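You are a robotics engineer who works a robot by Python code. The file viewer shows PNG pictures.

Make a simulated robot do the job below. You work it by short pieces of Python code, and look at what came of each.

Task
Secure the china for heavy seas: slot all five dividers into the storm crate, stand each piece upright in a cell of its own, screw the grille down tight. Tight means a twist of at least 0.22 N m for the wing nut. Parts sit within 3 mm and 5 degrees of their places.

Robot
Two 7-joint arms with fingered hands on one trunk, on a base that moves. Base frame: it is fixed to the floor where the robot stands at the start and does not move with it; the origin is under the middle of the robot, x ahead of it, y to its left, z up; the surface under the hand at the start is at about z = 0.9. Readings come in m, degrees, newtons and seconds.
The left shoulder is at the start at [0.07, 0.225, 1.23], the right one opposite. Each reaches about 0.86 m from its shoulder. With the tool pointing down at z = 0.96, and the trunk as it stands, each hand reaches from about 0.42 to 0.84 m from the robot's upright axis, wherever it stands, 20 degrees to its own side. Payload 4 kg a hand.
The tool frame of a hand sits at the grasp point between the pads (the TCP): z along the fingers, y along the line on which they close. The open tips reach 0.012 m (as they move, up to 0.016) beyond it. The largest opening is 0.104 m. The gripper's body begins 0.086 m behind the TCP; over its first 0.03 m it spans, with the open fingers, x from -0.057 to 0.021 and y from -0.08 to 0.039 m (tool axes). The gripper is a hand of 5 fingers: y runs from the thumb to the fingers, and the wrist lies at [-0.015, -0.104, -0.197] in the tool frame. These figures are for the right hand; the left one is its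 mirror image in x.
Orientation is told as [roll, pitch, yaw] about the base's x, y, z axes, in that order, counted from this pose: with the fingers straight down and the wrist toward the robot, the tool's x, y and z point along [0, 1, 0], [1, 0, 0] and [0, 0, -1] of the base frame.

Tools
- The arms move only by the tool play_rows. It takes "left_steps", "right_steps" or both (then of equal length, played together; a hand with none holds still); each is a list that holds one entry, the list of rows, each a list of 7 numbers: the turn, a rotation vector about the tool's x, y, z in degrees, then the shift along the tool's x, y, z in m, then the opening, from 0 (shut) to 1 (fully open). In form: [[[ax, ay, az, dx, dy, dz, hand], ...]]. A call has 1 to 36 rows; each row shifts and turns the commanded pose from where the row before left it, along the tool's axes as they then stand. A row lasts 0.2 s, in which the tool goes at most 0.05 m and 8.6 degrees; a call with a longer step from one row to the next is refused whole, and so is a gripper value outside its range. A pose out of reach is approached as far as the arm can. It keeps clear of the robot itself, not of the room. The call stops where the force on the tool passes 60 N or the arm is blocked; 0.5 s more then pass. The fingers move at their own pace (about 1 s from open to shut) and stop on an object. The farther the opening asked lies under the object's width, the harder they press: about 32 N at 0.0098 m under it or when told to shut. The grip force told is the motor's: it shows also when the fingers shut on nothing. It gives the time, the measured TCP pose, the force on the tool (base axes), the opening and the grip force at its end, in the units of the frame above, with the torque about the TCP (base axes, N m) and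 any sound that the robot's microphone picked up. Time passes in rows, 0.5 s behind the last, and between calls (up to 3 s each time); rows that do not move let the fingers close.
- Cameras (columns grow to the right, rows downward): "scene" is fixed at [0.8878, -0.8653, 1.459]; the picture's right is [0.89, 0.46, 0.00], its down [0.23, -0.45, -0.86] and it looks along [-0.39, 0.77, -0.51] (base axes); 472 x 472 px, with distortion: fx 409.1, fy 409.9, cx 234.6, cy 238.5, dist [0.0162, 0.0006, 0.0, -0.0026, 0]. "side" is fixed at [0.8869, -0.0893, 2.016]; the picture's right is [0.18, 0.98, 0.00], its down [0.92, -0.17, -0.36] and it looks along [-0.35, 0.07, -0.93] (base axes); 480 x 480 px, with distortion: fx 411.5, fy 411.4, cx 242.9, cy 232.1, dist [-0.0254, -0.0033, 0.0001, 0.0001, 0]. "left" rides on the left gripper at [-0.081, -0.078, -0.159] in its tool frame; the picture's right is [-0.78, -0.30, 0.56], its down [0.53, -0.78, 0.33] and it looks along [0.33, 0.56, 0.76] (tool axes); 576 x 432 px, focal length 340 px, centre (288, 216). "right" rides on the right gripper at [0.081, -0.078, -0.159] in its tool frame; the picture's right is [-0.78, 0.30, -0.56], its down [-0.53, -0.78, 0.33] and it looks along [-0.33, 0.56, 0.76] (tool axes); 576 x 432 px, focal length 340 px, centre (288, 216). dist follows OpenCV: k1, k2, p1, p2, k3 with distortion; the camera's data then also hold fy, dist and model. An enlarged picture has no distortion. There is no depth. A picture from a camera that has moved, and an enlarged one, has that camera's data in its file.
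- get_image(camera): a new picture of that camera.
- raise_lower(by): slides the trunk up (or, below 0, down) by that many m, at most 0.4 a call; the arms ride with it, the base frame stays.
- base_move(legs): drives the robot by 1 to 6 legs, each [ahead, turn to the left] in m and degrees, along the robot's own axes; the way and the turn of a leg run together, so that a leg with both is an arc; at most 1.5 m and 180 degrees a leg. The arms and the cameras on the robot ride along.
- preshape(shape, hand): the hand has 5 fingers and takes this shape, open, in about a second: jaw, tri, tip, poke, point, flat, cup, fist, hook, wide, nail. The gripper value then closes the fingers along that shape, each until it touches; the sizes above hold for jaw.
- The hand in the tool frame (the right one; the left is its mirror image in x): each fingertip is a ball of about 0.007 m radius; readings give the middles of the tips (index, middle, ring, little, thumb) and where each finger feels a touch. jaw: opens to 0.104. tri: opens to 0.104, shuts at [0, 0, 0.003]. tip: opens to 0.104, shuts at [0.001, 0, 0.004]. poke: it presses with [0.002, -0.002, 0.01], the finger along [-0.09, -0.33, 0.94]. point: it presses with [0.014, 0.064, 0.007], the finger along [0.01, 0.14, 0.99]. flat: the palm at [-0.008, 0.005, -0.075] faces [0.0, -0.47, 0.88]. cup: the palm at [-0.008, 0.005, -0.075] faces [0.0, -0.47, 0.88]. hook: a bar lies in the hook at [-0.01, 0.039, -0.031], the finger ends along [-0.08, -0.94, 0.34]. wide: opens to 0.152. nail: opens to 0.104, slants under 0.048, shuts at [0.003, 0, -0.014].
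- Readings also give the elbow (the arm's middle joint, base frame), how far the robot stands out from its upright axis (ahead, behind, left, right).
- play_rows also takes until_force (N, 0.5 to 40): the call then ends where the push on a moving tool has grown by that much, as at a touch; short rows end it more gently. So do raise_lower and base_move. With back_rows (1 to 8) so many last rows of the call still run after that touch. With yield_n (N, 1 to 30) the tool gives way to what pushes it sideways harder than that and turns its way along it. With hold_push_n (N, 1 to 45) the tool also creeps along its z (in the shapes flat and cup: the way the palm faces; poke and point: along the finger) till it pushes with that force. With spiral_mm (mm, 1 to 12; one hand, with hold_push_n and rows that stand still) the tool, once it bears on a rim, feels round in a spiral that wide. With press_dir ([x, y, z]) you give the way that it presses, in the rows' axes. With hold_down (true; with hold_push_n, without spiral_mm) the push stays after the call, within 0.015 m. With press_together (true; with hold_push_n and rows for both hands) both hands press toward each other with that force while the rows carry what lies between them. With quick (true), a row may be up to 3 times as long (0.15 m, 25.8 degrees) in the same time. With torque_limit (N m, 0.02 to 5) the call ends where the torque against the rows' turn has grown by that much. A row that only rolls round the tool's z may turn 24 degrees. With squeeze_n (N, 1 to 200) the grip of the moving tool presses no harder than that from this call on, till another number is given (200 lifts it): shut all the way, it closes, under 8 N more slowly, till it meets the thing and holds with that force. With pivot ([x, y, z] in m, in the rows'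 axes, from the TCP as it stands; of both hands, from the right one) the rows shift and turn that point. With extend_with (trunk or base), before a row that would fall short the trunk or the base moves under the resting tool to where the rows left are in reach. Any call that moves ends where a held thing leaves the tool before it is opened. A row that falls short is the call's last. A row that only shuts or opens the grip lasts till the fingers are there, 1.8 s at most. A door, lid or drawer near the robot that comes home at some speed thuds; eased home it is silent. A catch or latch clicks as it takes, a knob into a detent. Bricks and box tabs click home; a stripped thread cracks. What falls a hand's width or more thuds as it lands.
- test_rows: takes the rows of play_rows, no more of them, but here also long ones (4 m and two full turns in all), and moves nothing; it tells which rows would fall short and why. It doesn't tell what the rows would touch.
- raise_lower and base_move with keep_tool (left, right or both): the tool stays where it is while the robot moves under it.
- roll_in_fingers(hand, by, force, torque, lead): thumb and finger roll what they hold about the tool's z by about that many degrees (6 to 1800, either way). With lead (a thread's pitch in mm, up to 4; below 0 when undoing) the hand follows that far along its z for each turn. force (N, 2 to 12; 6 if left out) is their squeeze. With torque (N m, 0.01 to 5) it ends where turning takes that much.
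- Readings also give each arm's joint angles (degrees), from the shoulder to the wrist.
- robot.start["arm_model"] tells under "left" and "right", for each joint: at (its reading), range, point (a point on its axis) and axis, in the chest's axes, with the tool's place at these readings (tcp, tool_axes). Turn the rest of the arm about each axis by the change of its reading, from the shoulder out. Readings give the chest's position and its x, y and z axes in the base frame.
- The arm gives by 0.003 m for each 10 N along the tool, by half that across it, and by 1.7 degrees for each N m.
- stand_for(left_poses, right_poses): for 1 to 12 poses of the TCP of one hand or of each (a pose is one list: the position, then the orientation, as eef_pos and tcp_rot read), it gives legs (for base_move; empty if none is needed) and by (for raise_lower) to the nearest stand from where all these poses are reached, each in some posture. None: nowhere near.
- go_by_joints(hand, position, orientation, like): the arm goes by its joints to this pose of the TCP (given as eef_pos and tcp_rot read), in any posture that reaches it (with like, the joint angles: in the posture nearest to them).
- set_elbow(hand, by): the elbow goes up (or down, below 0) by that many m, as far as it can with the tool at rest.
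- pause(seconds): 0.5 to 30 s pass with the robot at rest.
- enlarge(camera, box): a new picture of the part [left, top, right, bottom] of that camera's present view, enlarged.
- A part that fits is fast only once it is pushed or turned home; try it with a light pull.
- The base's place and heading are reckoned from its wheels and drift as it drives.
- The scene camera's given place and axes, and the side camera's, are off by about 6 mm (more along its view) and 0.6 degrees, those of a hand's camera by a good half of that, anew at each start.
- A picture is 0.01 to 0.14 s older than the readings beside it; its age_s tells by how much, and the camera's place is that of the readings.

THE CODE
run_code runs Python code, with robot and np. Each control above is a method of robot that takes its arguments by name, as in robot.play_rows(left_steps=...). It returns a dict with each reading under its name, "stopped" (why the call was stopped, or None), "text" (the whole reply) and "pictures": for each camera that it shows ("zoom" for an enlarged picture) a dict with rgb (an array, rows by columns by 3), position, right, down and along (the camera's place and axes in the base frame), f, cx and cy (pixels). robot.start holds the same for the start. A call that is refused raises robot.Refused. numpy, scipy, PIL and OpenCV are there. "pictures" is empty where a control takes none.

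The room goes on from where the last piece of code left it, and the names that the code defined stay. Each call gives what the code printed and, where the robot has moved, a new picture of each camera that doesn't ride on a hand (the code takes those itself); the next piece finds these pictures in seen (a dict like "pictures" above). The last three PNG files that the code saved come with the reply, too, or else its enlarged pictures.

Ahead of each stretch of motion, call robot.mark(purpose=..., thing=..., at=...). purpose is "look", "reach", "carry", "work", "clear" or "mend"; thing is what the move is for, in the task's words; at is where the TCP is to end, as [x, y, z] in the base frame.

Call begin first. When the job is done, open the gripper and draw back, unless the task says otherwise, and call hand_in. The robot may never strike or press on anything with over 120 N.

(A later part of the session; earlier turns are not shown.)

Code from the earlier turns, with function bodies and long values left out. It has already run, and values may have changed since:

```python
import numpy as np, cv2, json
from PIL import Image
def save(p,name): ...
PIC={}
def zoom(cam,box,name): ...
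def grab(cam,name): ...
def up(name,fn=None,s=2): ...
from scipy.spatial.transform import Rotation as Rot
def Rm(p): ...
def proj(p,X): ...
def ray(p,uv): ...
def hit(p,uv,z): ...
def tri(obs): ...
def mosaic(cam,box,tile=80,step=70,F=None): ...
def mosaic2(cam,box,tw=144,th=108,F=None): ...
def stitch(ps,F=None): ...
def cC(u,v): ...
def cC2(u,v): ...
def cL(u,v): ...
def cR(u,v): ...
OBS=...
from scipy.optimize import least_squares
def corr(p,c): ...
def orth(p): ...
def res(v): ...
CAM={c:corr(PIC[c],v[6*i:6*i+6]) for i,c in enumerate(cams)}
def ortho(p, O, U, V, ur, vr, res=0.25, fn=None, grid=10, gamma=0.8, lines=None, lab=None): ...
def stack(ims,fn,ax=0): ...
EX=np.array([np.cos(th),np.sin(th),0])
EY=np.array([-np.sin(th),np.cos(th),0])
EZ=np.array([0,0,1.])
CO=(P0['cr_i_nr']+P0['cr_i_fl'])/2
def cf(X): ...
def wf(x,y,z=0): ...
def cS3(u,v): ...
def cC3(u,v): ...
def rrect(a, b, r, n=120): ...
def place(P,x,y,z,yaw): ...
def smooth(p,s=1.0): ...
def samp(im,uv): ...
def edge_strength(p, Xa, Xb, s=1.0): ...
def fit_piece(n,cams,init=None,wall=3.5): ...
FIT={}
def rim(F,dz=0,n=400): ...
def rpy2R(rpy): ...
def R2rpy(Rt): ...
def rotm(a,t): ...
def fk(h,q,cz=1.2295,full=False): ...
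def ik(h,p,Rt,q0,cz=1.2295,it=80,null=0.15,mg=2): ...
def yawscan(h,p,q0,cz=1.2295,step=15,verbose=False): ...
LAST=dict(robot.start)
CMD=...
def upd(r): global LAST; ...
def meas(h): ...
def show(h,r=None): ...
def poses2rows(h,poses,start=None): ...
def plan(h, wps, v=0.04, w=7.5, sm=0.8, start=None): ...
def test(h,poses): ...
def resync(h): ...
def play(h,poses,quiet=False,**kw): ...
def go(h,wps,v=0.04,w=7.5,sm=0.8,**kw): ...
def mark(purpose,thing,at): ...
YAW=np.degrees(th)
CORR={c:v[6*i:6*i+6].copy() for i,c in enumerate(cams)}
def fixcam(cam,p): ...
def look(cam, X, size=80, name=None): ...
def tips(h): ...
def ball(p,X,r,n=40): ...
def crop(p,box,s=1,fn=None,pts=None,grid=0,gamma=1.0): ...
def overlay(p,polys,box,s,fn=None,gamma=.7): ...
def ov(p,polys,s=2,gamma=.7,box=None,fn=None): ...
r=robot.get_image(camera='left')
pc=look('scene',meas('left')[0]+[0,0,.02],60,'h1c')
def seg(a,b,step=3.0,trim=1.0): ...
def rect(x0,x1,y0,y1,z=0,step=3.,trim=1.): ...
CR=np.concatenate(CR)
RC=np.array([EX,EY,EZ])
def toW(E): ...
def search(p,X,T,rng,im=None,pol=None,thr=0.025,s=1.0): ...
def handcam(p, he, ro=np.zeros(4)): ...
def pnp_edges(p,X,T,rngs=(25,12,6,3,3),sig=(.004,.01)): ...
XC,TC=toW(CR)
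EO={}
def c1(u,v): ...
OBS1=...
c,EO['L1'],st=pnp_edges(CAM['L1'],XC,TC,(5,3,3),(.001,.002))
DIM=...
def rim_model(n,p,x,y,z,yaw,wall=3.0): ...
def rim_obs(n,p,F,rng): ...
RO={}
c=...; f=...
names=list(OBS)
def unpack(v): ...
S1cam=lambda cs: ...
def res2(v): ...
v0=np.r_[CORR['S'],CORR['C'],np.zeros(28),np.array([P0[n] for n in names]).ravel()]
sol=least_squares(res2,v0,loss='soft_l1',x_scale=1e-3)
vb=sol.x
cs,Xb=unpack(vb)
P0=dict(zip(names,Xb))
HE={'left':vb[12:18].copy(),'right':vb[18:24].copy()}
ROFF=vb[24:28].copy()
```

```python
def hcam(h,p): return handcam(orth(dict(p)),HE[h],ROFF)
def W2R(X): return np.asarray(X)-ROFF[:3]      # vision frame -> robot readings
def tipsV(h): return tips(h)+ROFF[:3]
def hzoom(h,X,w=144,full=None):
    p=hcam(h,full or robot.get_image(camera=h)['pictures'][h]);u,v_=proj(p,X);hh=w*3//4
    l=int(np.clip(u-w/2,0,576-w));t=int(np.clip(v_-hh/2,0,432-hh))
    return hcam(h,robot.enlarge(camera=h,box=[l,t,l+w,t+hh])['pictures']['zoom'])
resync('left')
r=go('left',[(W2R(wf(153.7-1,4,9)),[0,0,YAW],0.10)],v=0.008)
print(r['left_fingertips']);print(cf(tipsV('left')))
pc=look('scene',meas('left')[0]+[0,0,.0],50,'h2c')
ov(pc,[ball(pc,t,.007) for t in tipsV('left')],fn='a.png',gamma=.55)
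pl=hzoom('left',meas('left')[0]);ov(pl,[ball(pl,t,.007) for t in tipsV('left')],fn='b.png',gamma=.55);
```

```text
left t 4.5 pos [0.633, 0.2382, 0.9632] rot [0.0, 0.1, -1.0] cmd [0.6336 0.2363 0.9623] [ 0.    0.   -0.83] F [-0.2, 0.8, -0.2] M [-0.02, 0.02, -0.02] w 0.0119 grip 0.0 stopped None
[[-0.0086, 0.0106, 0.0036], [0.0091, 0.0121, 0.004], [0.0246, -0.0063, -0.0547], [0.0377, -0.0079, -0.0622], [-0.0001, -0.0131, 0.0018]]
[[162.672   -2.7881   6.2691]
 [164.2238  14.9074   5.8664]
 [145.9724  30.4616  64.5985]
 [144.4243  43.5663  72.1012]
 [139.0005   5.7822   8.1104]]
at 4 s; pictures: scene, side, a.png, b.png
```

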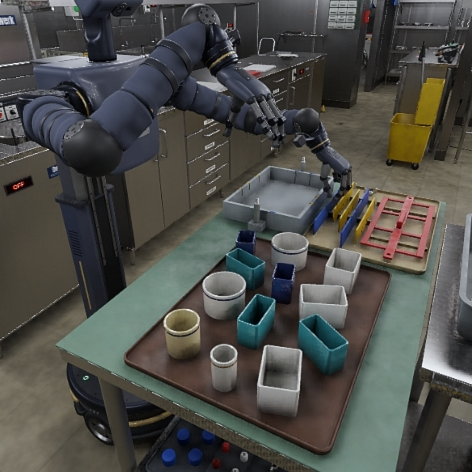

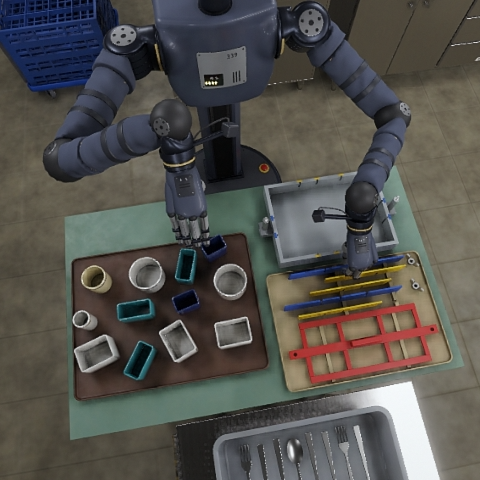

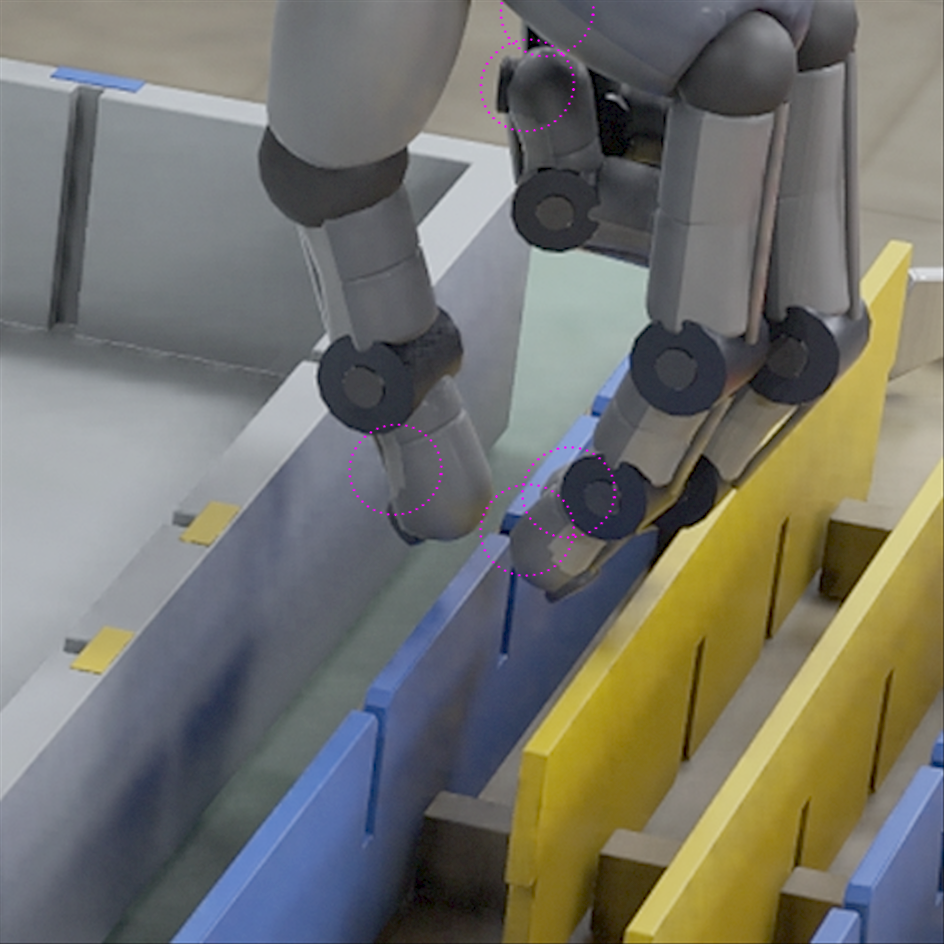

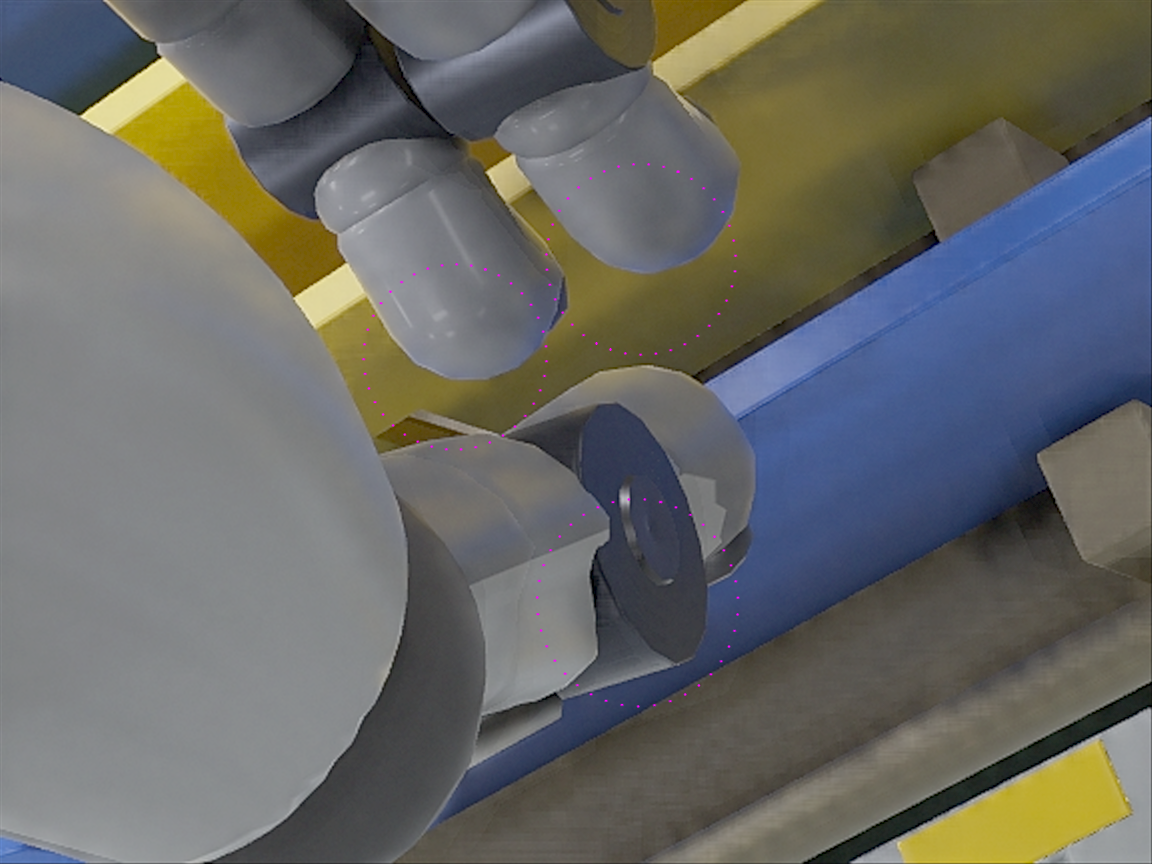

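```python
MOUNT={}
for h in('left','right'):
    p=orth(dict(robot.start['pictures'][h]));Rt=rpy2R(robot.start[h+'_tcp_rot']);pt=np.array(robot.start[h+'_eef_pos'])
    MOUNT[h]=(Rt.T@(p['position']-pt),Rm(p)@Rt);print(h,MOUNT[h])
def tcp_from(h,p):
    p=orth(dict(p));t,M=MOUNT[h];Rt=Rm(p).T@M;return p['position']-Rt@t,Rt
for k in('h1l','L1'):
    a,b=tcp_from('left',PIC[k]);print(k,a,R2rpy(b))
for i in range(2):
    a,b=tcp_from('left',robot.get_image(camera='left')['pictures']['left']);print(a,R2rpy(b))
r=robot.test_rows(left_steps=[[[0,0,0,0,0,0,0.1]]]);print(r)
print(tips('left'))
```

```text
left (array([-0.0811, -0.0786, -0.1577]), array([[-0.7768, -0.2954,  0.5562],
       [ 0.5337, -0.7776,  0.3325],
       [ 0.3343,  0.5551,  0.7617]]))
right (array([ 0.082 , -0.0786, -0.1558]), array([[-0.7756,  0.2971, -0.557 ],
       [-0.5351, -0.7775,  0.3305],
       [-0.3348,  0.5543,  0.762 ]]))
h1l [0.6354 0.2372 0.9738] [ 0.1452  0.1624 -0.7027]
L1 [0.6354 0.2372 0.9738] [ 0.1452  0.1624 -0.7027]
[0.6346 0.2362 0.9648] [ 0.0486  0.217  -1.0238]
[0.6346 0.2362 0.9648] [ 0.0486  0.217  -1.0238]
{'stopped': None, 'text': 'every row is in reach\nleft fingertips at the last pose, as now bent (base frame): [[0.645, 0.229, 0.959], [0.645, 0.246, 0.959], [0.626, 0.262, 1.018], [0.626, 0.274, 1.025], [0.62, 0.237, 0.961]]', 'every row is in reach': '', 'left fingertips at the last pose, as now bent (base frame)': [[0.645, 0.229, 0.959], [0.645, 0.246, 0.959], [0.626, 0.262, 1.018], [0.626, 0.274, 1.025], [0.62, 0.237, 0.961]], 'pictures': {}}
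[[0.6434 0.2294 0.9596]
 [0.6452 0.2471 0.9592]
 [0.6272 0.2629 1.0179]
 [0.6259 0.276  1.0254]
 [0.6199 0.2383 0.9614]]
at 4 s; pictures: scene, side
```

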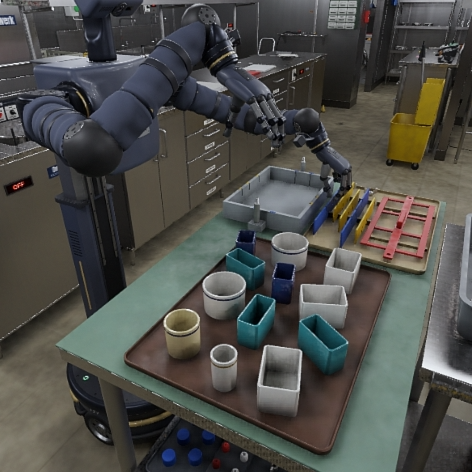

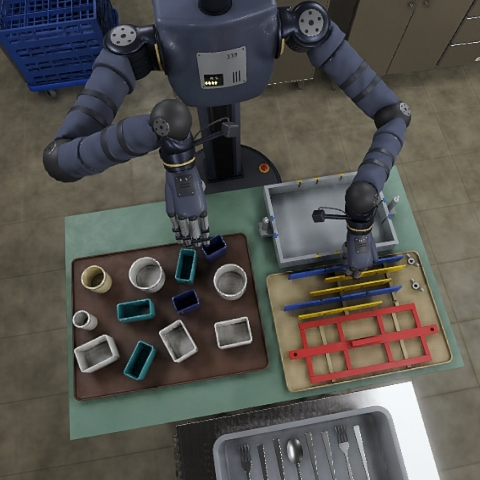

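```python
CMD['left']['p']=CMD['left']['p']-np.array([0.0004,-0.0007,-0.0016])+[0,0,-0.0009]
CMD['left']['rpy']=CMD['left']['rpy']-np.array([0,0.2,0.33])
print(CMD['left'])
for h,sx in(('left',-1),('right',1)): MOUNT[h]=(np.array([sx*.081,-.078,-.159]),MOUNT[h][1])
def tips(h):
    return CMD[h]['p']+np.array(LAST[h+'_fingertips'])@rpy2R(CMD[h]['rpy']).T
z=robot.enlarge(camera='left',box=[216,200,360,308])['pictures']['zoom']
a=crop(PIC['L1'],[384,800,960,1232],1.5,gamma=.6);b=crop(z,[0,0,576,432],1.5,gamma=.6);stack([a,b],'a.png',1)
pc=look('scene',CMD['left']['p'],50,'h2c');pS=look('side',CMD['left']['p'],50,'h2s')
stack([ov(pc,[ball(pc,t,.007) for t in tipsV('left')],1.7,gamma=.55),ov(pS,[ball(pS,t,.007) for t in tipsV('left')],1.7,gamma=.55)],'b.png',1);
```

```text
{'p': array([0.6332, 0.237 , 0.963 ]), 'rpy': array([ 0.  , -0.2 , -1.16]), 'o': 0.1}
at 4 s; pictures: a.png, b.png
```

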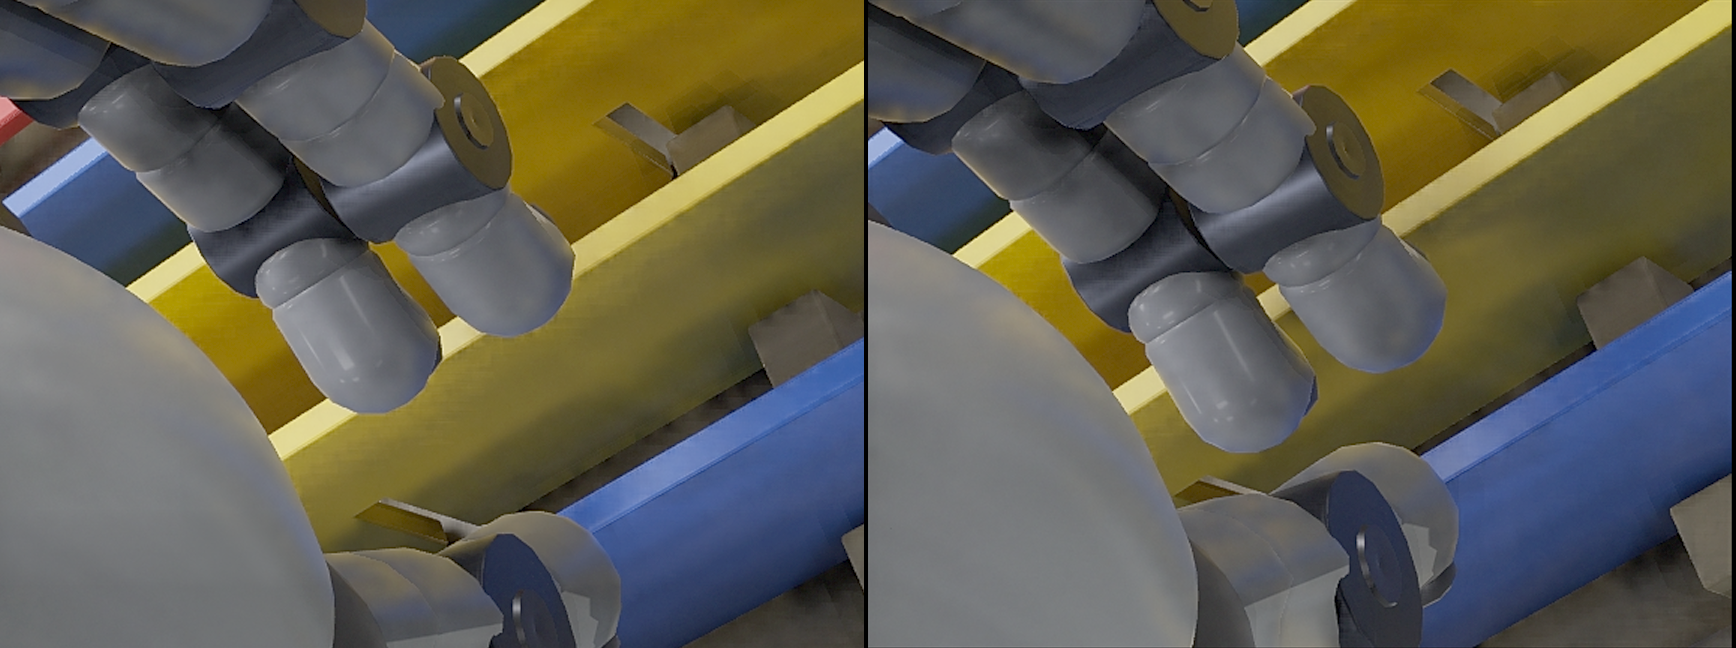

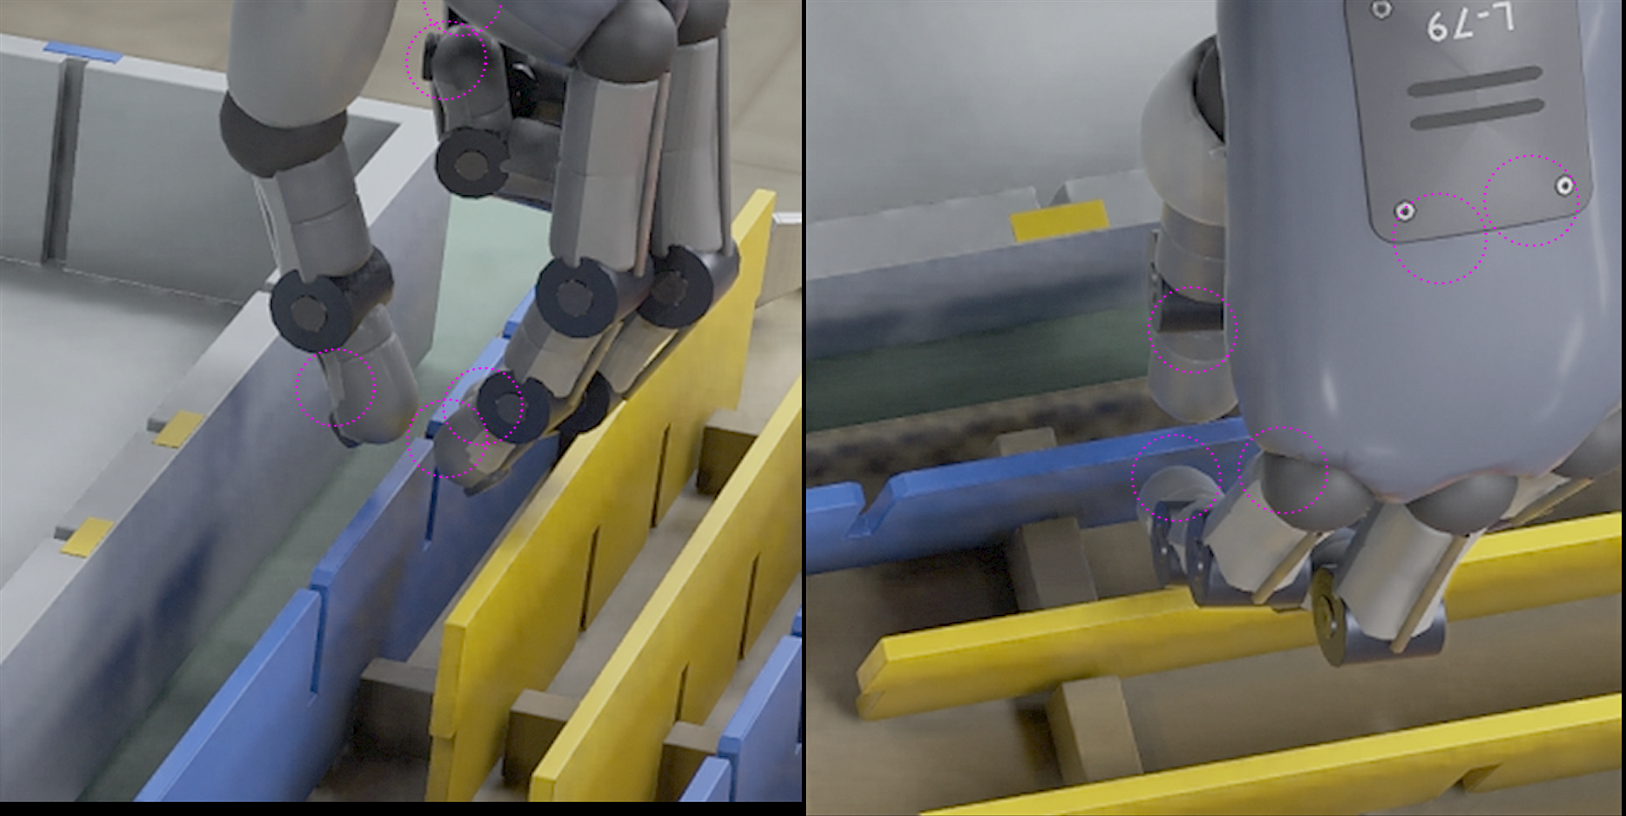

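```python
for nm,a,b in(('thumb',(378,403),(1195-806,378)),('index',(468,452),(1180-806,505))):
    X_,e=tri([(pc,np.array(a)/1.7),(pS,np.array(b)/1.7)]);print(nm,cf(X_),e,rpy2R(CMD['left']['rpy']).T@(W2R(X_)-CMD['left']['p'])*1000)
    print(proj(hcam('left',z),X_)*1.5+[868,0])
for nm,a,b in(('idx DIP disc',(508,409),(1160-806,550)),):
    X_,e=tri([(pc,np.array(a)/1.7),(pS,np.array(b)/1.7)]);print(nm,cf(X_),e)
print(cf(CMD['left']['p']+ROFF[:3]))
```

```text
thumb [147.5138   3.2581   7.0756] [np.float64(0.0003236269091723375), np.float64(0.00032362690917217405)] [-1.4635 -4.7769  2.6077]
[1368.1746  526.3413]
index [167.0252  -3.8811   4.1935] [np.float64(2.145258846062641e-05), np.float64(2.145258846047849e-05)] [-8.4902 14.7652  5.5581]
[1378.0921  324.4607]
idx DIP disc [176.0874 -13.1807  18.0651] [np.float64(0.0008918126767587486), np.float64(0.0008918126767591015)]
[152.2899   4.6941   9.7   ]
at 4 s; pictures: none, as the robot has not moved
```

```python
p0=CMD['left']['p']
ps=np.array([np.r_[p0-EX*0.001,0,0,YAW,0.14],np.r_[p0-EX*0.002,0,0,YAW,0.14],np.r_[p0-EX*0.002,0,0,YAW,0.14]])
r=play('left',ps);print(r['left_fingertips'])
z=robot.enlarge(camera='left',box=[216,200,360,308])['pictures']['zoom']
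ov(hcam('left',z),[ball(hcam('left',z),t,.007) for t in tipsV('left')],1.5,fn='a.png',gamma=.6)
pc=look('scene',CMD['left']['p'],50,'h2c');pS=look('side',CMD['left']['p'],50,'h2s')
stack([ov(pc,[ball(pc,t,.007) for t in tipsV('left')],1.7,gamma=.55),ov(pS,[ball(pS,t,.007) for t in tipsV('left')],1.7,gamma=.55)],'b.png',1);
```

```text
left t 5.2 pos [0.6315, 0.2371, 0.9625] rot [0.0, 0.1, -1.0] cmd [0.6312 0.2371 0.963 ] [ 0.    0.   -0.83] F [0.6, 0.6, -0.4] M [-0.01, 0.02, 0.02] w 0.0155 grip 0.1 stopped None
[[-0.008, 0.014, 0.0039], [0.0093, 0.0143, 0.0036], [0.0246, -0.0063, -0.0547], [0.0377, -0.0079, -0.0622], [0.0003, -0.0148, 0.0019]]
at 5 s; pictures: scene, side, a.png, b.png
```

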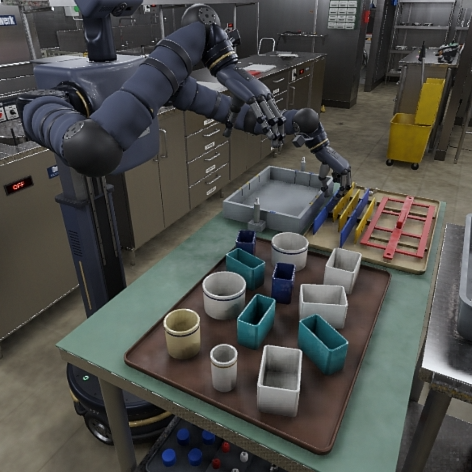

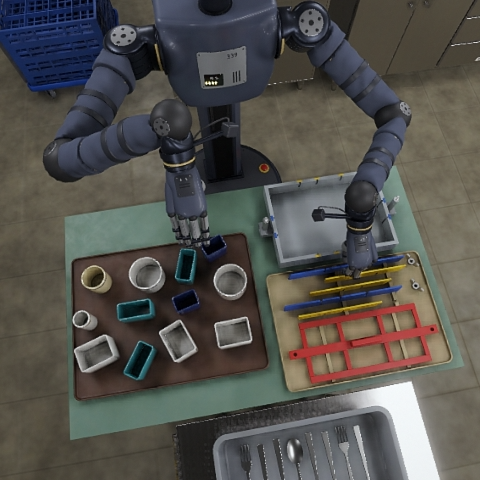

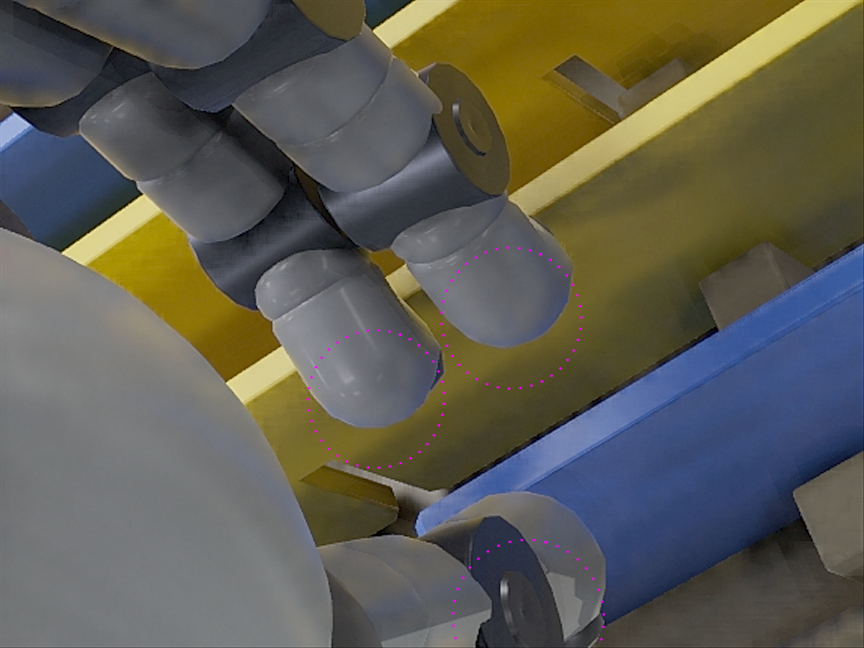

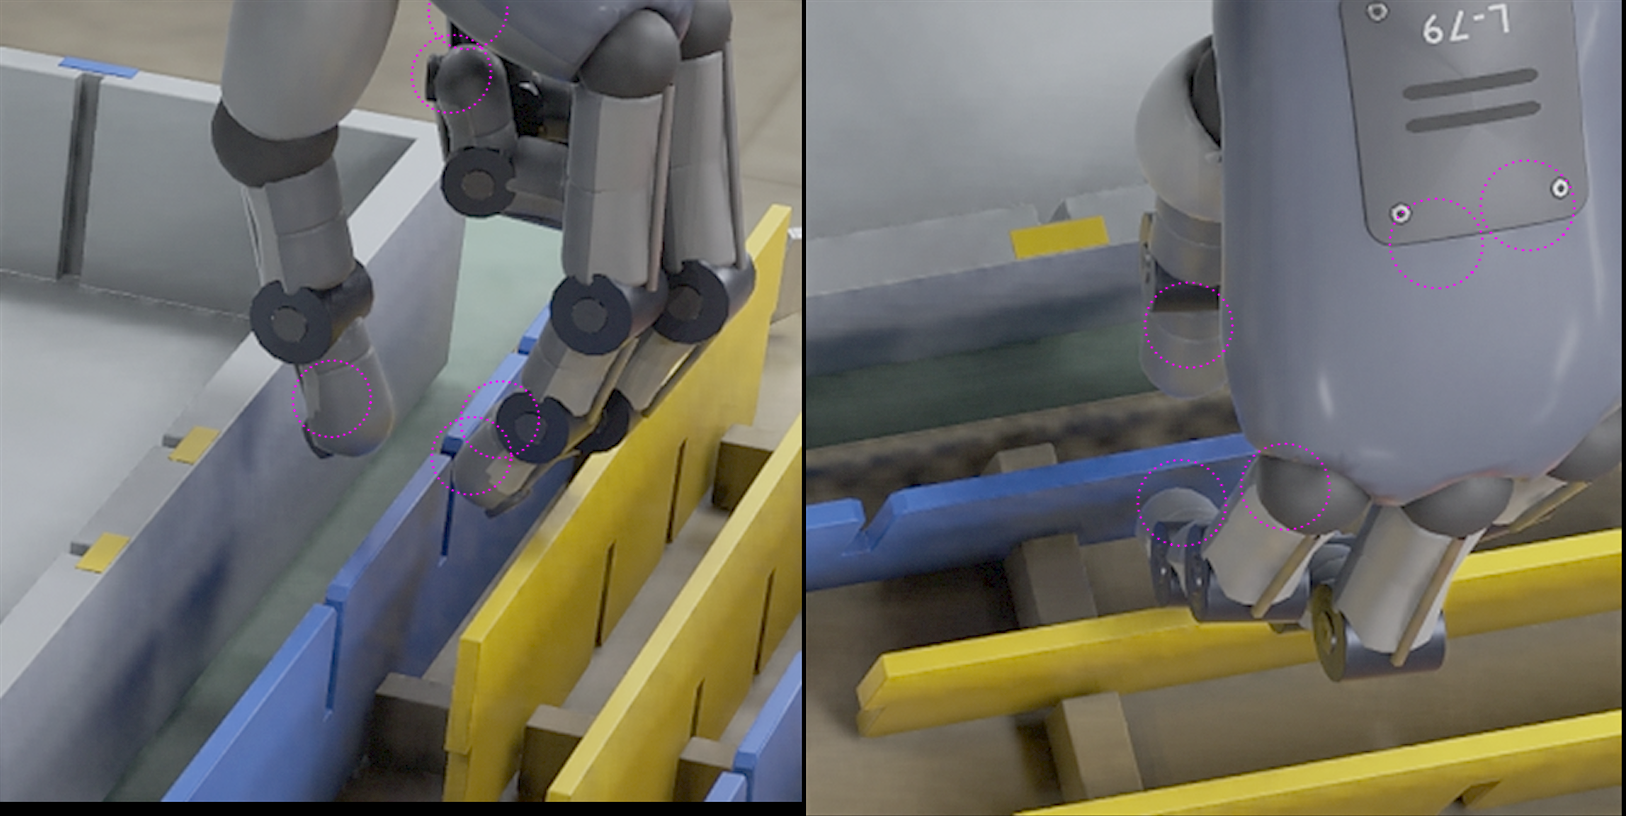

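```python
p0=CMD['left']['p'].copy()
def P7(p,yaw,o,roll=0,pitch=0): return np.r_[p,roll,pitch,yaw,o]
ps=np.array([P7(p0-EX*.0005-EZ*.004,YAW,.14),P7(p0-EX*.001-EZ*.009,YAW,.14),P7(p0-EX*.002-EZ*.013,YAW,.10),P7(p0-EX*.002-EZ*.016,YAW,.10),P7(p0-EX*.002-EZ*.018,YAW,.10)])
r=play('left',ps,until_force=5);print(r['text'])
def finger_views(h='left',fa='a.png',fb='b.png',sz=50):
    z=robot.enlarge(camera=h,box=[216,200,360,308])['pictures']['zoom']
    ov(hcam(h,z),[ball(hcam(h,z),t,.007) for t in tipsV(h)],1.5,fn=fa,gamma=.6)
    pc=look('scene',CMD[h]['p'],sz,'hc');pS=look('side',CMD[h]['p'],sz,'hs')
    stack([ov(pc,[ball(pc,t,.007) for t in tipsV(h)],1.7,gamma=.55),ov(pS,[ball(pS,t,.007) for t in tipsV(h)],1.7,gamma=.55)],fb,1)
if not r['stopped']:
    p1=CMD['left']['p'].copy()
    r=play('left',np.array([P7(p1+EX*.001,YAW,0),P7(p1+EX*.001,YAW,0),P7(p1+EX*.001,YAW,0)]));print(r['text'])
finger_views()
```

```text
left t 6.9 pos [0.6297, 0.2376, 0.9506] rot [0.0, -0.4, -1.0] cmd [0.6297 0.2376 0.9506] [ 0.  -0.4 -1. ] F [0.4, -0.5, 1.1] M [0.01, 0.0, -0.01] w 0.0085 grip 7.6 stopped stopped in row 5 (left hand): the force on the tool changed by as much as was asked; the commanded pose now lies on the row's line, as far along as the tool got
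time: 6.9
left_eef_pos: [0.6297, 0.2376, 0.9506]
left_tcp_rot: [0.0, -0.4, -1.0]
left_ft_force: [0.4, -0.5, 1.1]
left_moment: [0.01, 0.0, -0.01]
left_width: 0.0085
left_grip_force: 7.6
left_shape: tri
left_fingertips: [[-0.0085, 0.0087, 0.0023], [0.0092, 0.0088, 0.0033], [0.0253, -0.0072, -0.0637], [0.0367, -0.0066, -0.0678], [-0.0008, -0.0062, 0.0009]]
left_touch: [[-0.0073, 0.003, 0.0044], [0.0086, 0.003, 0.0035], -, -, [-0.0003, 0.0004, 0.0025]]
left_joint angles: [52.9, 42.3, -50.6, 95.0, 40.4, -74.1, 39.7]
left_elbow: [0.2803, 0.4359, 1.0862]
right_eef_pos: [0.5344, -0.1178, 1.2181]
right_tcp_rot: [0.0, -0.1, 0.0]
right_ft_force: [-0.1, -0.3, 0.0]
right_moment: [-0.02, 0.01, 0.0]
right_width: 0.1036
right_grip_force: 0.0
right_shape: jaw
right_fingertips: [[0.0063, 0.0575, 0.0032], [-0.0113, 0.0584, 0.0045], [-0.0277, 0.0591, 0.0001], [-0.0431, 0.0578, -0.019], [0.0001, -0.0593, 0.0018]]
right_joint angles: [90.3, 31.1, -55.4, 106.4, -117.4, 109.8, -119.2]
right_elbow: [0.362, -0.3812, 1.239]
left joints allow a turn about the tool's z of: [120.0, -140.0]
trunk travel left (down, up): [-0.724, 0.216]
robot x, y, heading: [-0.0001, 0.0015, -0.1]
stands out: [0.68, 0.27, 0.517, 0.457]
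chest position: [0.0002, -0.0006, 1.228]
chest axes: [[1.0, 0.0, 0.0003], [0.0, 1.0, 0.0001], [-0.0003, -0.0001, 1.0]]
stopped in row 5 (left hand): the force on the tool changed by as much as was asked; the commanded pose now lies on the row's line, as far along as the tool got
at 7 s; pictures: scene, side, a.png, b.png
```

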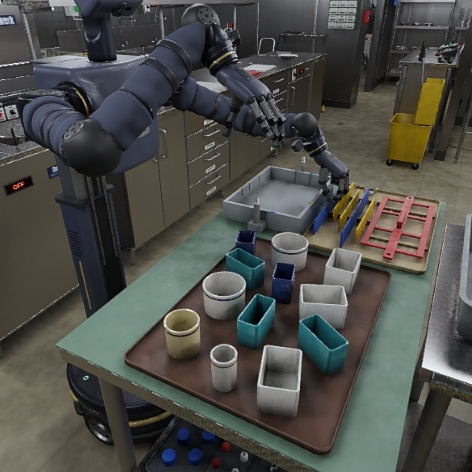

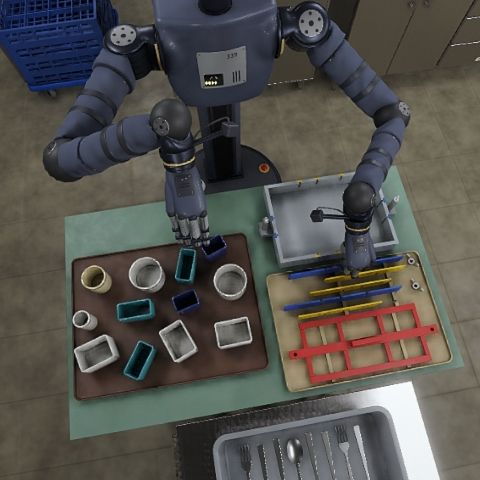

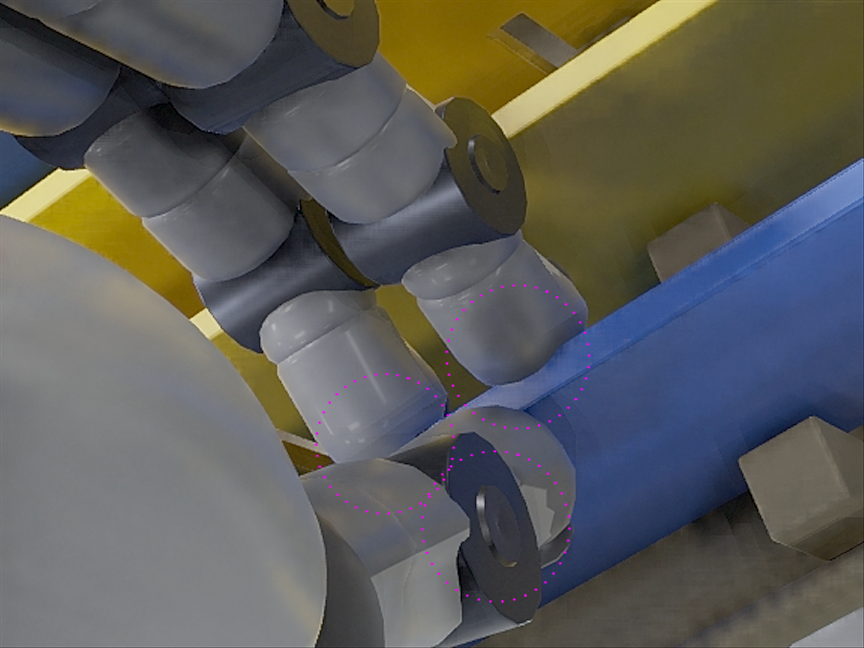

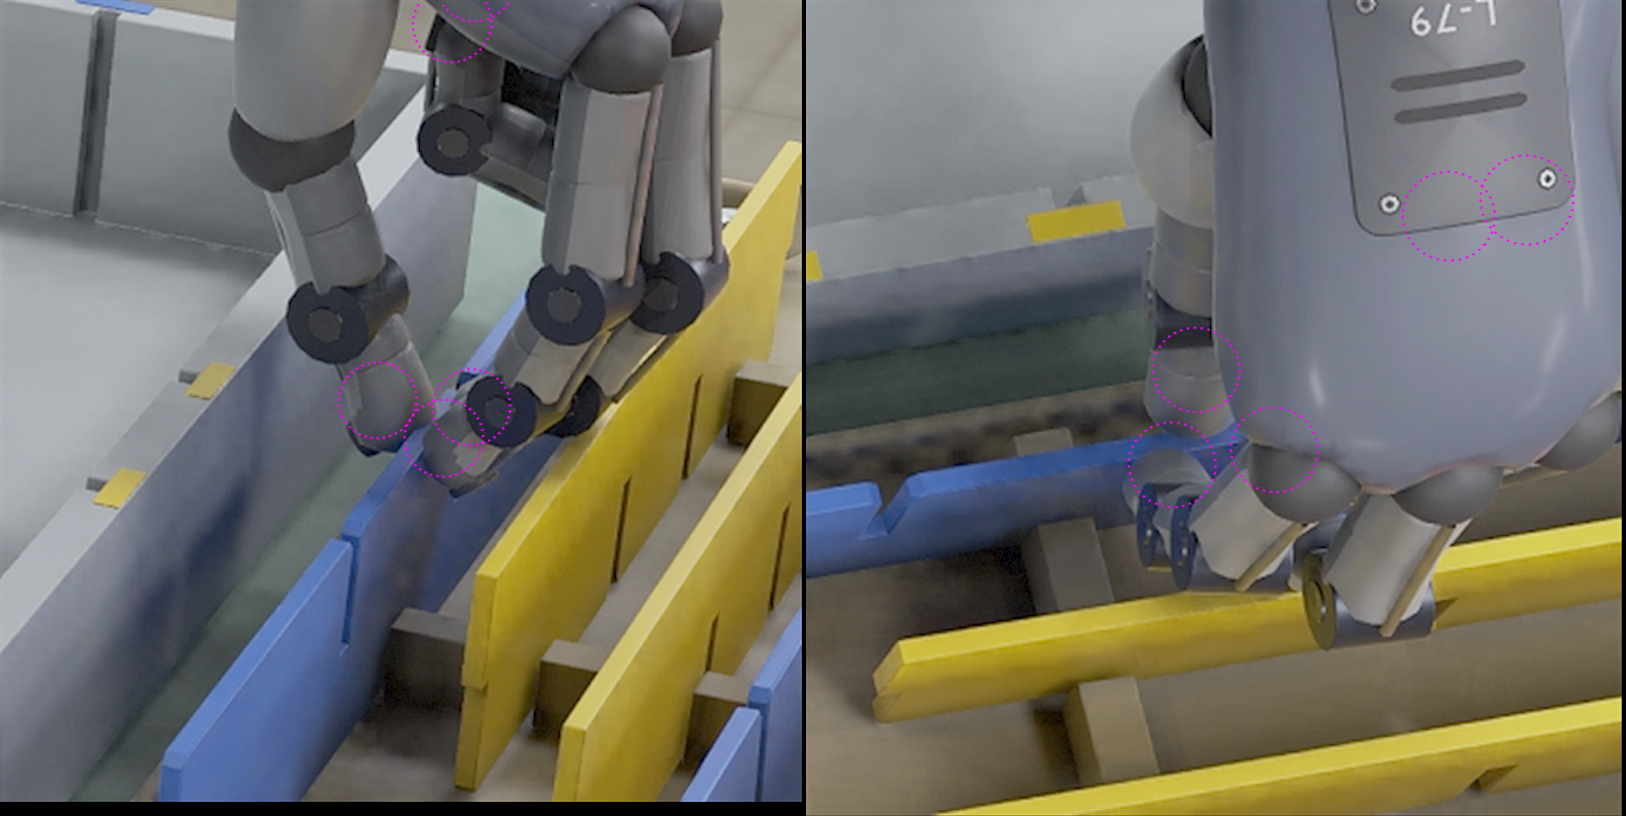

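```python
def sync_on_path(h,start,ps):
    # after a stop: the command lies on the path, nearest to the measured place
    pm=np.array(LAST[h+'_eef_pos']);pts=np.vstack([start,ps]);best=None
    for a,b in zip(pts[:-1],pts[1:]):
        d=b[:3]-a[:3];n=d@d
        if n<1e-12:continue
        t=np.clip((pm-a[:3])@d/n,0,1);q=a+t*(b-a);e=np.linalg.norm(q[:3]-pm)
        if best is None or e<best[0]:best=(e,q)
    if best is not None: CMD[h].update(p=best[1][:3].copy(),rpy=best[1][3:6].copy())
def play(h,poses,quiet=False,**kw):
    poses=np.asarray(poses,float)
    for i in range(0,len(poses),36):
        ps=poses[i:i+36];st=np.r_[CMD[h]['p'],CMD[h]['rpy'],CMD[h]['o']]
        r=upd(robot.play_rows(**{h+'_steps':[poses2rows(h,ps)]},**kw))
        CMD[h].update(p=ps[-1,:3].copy(),rpy=ps[-1,3:6].copy(),o=float(ps[-1,6]))
        if r['stopped']:
            sync_on_path(h,st,ps);break
    if not quiet:show(h,r)
    return r
def show(h,r=None):
    r=r or LAST;dp=(np.array(r[h+'_eef_pos'])-CMD[h]['p'])*1000;dr=np.degrees(Rot.from_matrix(rpy2R(r[h+'_tcp_rot'])@rpy2R(CMD[h]['rpy']).T).as_rotvec())
    print(h,'t',r.get('time'),'cmd(crate)',cf(CMD[h]['p']+ROFF[:3]).round(1),CMD[h]['rpy'].round(2),'dev',dp.round(1),dr.round(1),'F',r.get(h+'_ft_force'),'M',r.get(h+'_moment'),'w',r.get(h+'_width'),'grip',r.get(h+'_grip_force'),'touch',r.get(h+'_touch'),'| STOP '+r['stopped'] if r.get('stopped') else '',[ (k,v) for k,v in r.items() if 'sound' in k or 'heard' in k or 'mean' in k])
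CMD['left'].update(p=np.array([0.6292,0.2371,0.9506]),rpy=np.array([0,0,YAW]))
p0=CMD['left']['p'].copy()
ps=[P7(p0,YAW,.14),P7(p0-EZ*.001,YAW,.14),P7(p0-EZ*.004,YAW,.14),P7(p0-EZ*.0065,YAW,.14)]
r=play('left',ps,until_force=6)
if not r['stopped']:
    p1=CMD['left']['p'].copy()
    r=play('left',[P7(p1+EX*.001,YAW,0),P7(p1+EX*.0025,YAW,0),P7(p1+EX*.0025,YAW,0),P7(p1+EX*.0025,YAW,0)]);print(r['text'])
finger_views()
```

```text
left t 8.8 cmd(crate) [148.3   4.7  -9.2] [ 0.    0.   -0.83] dev [-1.4 -0.3  0.8] [-0.  -0.4 -0.2] F [-2.1, -0.7, 2.9] M [0.01, -0.08, 0.03] w 0.0142 grip 0.0 touch [None, [0.0079, 0.0363, -0.0039], None, None, None]  []
left t 10.1 cmd(crate) [150.8   4.7  -9.2] [ 0.    0.   -0.83] dev [ 0.8  0.6 -0.4] [ 0.1 -0.3 -0.2] F [0.9, 0.2, 0.6] M [0.04, 0.0, 0.01] w 0.0 grip 32.5 touch [[-0.0078, 0.0015, 0.004], [0.0082, 0.0012, 0.0029], None, None, [-0.0004, -0.0028, 0.0023]]  [('left_mean force', [0.28, -0.05, 0.37]), ('right_mean force', [0.23, -0.03, 0.17])]
time: 10.1
left_eef_pos: [0.6325, 0.2377, 0.9437]
left_tcp_rot: [0.1, -0.3, -1.0]
left_ft_force: [0.9, 0.2, 0.6]
left_mean force: [0.28, -0.05, 0.37]
left_moment: [0.04, 0.0, 0.01]
left_width: 0.0
left_grip_force: 32.5
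left_shape: tri
left_fingertips: [[-0.0088, 0.0053, 0.0051], [0.0084, 0.0047, 0.0039], [0.0236, -0.0069, -0.0605], [0.0354, -0.0085, -0.0665], [-0.0002, -0.0067, 0.0018]]
left_touch: [[-0.0078, 0.0015, 0.004], [0.0082, 0.0012, 0.0029], -, -, [-0.0004, -0.0028, 0.0023]]
left_joint angles: [52.3, 42.0, -50.7, 94.0, 40.0, -73.1, 39.4]
left_elbow: [0.2805, 0.4338, 1.0817]
right_eef_pos: [0.5342, -0.1169, 1.2165]
right_tcp_rot: [0.0, -0.1, 0.0]
right_ft_force: [0.8, 0.2, 0.0]
right_mean force: [0.23, -0.03, 0.17]
right_moment: [-0.01, -0.02, 0.01]
right_width: 0.1036
right_grip_force: 0.1
right_shape: jaw
right_fingertips: [[0.0063, 0.0575, 0.0032], [-0.0113, 0.0584, 0.0045], [-0.0277, 0.0591, 0.0001], [-0.0431, 0.0578, -0.019], [0.0001, -0.0593, 0.0018]]
right_joint angles: [90.4, 31.1, -55.4, 106.4, -117.4, 109.8, -119.2]
right_elbow: [0.362, -0.3812, 1.239]
left joints allow a turn about the tool's z of: [120.0, -140.0]
trunk travel left (down, up): [-0.724, 0.216]
robot x, y, heading: [-0.0001, 0.0015, -0.1]
stands out: [0.679, 0.27, 0.515, 0.457]
chest position: [0.0003, 0.0003, 1.2285]
chest axes: [[1.0, -0.0001, -0.0002], [0.0001, 1.0, -0.0001], [0.0002, 0.0001, 1.0]]
at 10 s; pictures: scene, side, a.png, b.png
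```

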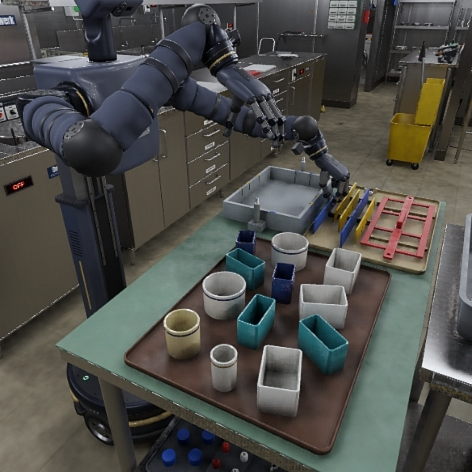

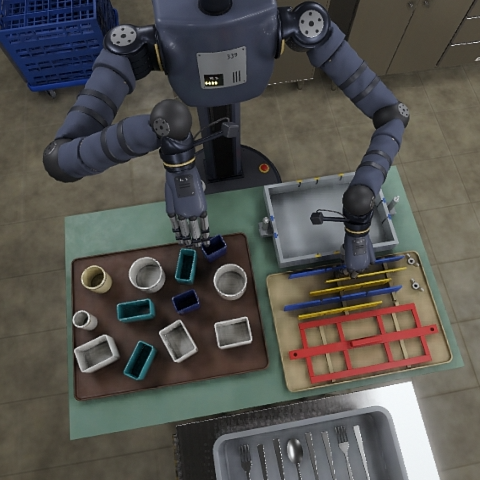

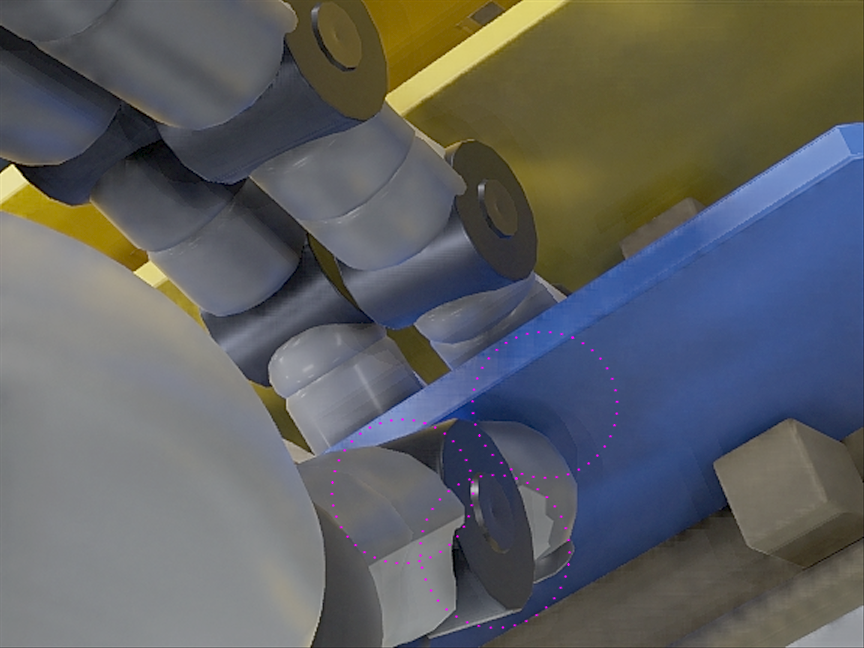

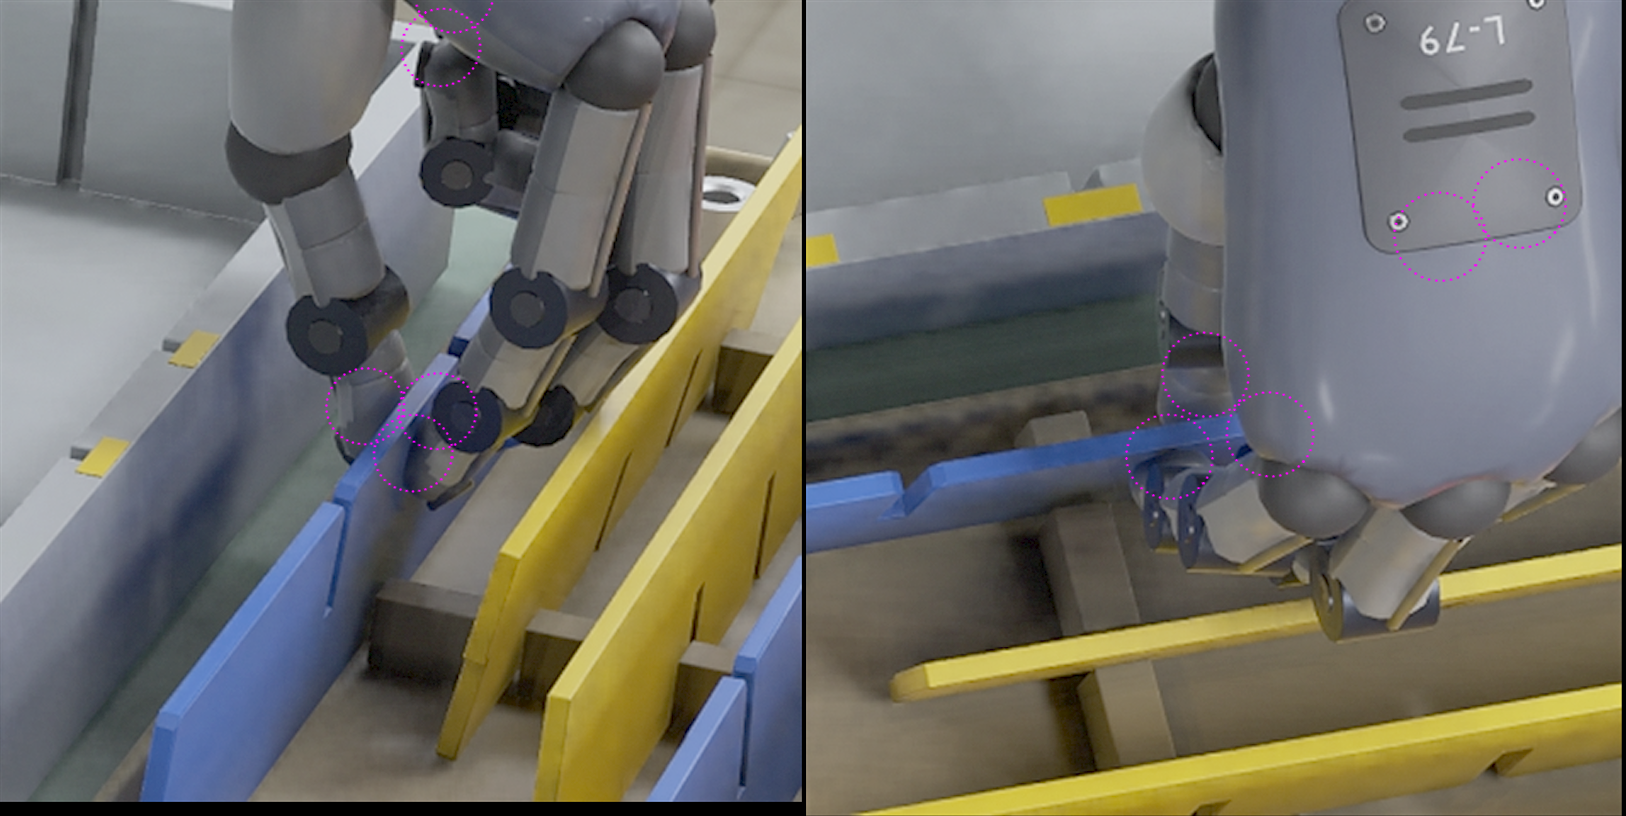

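```python
p0=CMD['left']['p'].copy()
tgt=W2R(wf(-14.7,7.3,54))
wps=[(p0+EZ*.02,None,None,.012),(p0+EZ*.065,None,None,.03),(W2R(wf(120,5,100)),[0,0,YAW-22],None),(W2R(wf(-5,7,100)),[0,0,YAW-150],None),(tgt,[0,0,YAW-180],None)]
ps=plan('left',wps,v=.035,w=8.2);print(len(ps));t=test('left',ps);print(t)
if t.startswith('every row'):
    mark('carry','divider (near blue)',tgt-EZ*.058)
    r=play('left',ps);print(r['left_joint angles'],r['chest position'])
```

```text
28
every row is in reach
left fingertips at the last pose, as now bent (base frame): [[0.461, 0.251, 1.003], [0.461, 0.233, 1.003], [0.473, 0.218, 1.067], [0.473, 0.206, 1.074], [0.473, 0.242, 1.005]]
left t 16.2 cmd(crate) [-14.7   7.3  54. ] [   0.      0.   -180.83] dev [-0.7  0.5 -0.1] [ 0.   0.3 -0.3] F [0.6, -0.3, -0.2] M [-0.03, 0.0, 0.02] w 0.0 grip 31.6 touch [[-0.009, 0.001, 0.0039], [0.0077, 0.0006, 0.0034], None, None, [-0.0013, -0.0034, 0.0017]]  []
[96.2, 39.8, -103.4, 84.3, 121.1, -108.6, -135.4] [0.0, -0.0016, 1.2263]
at 16 s; pictures: scene, side
```

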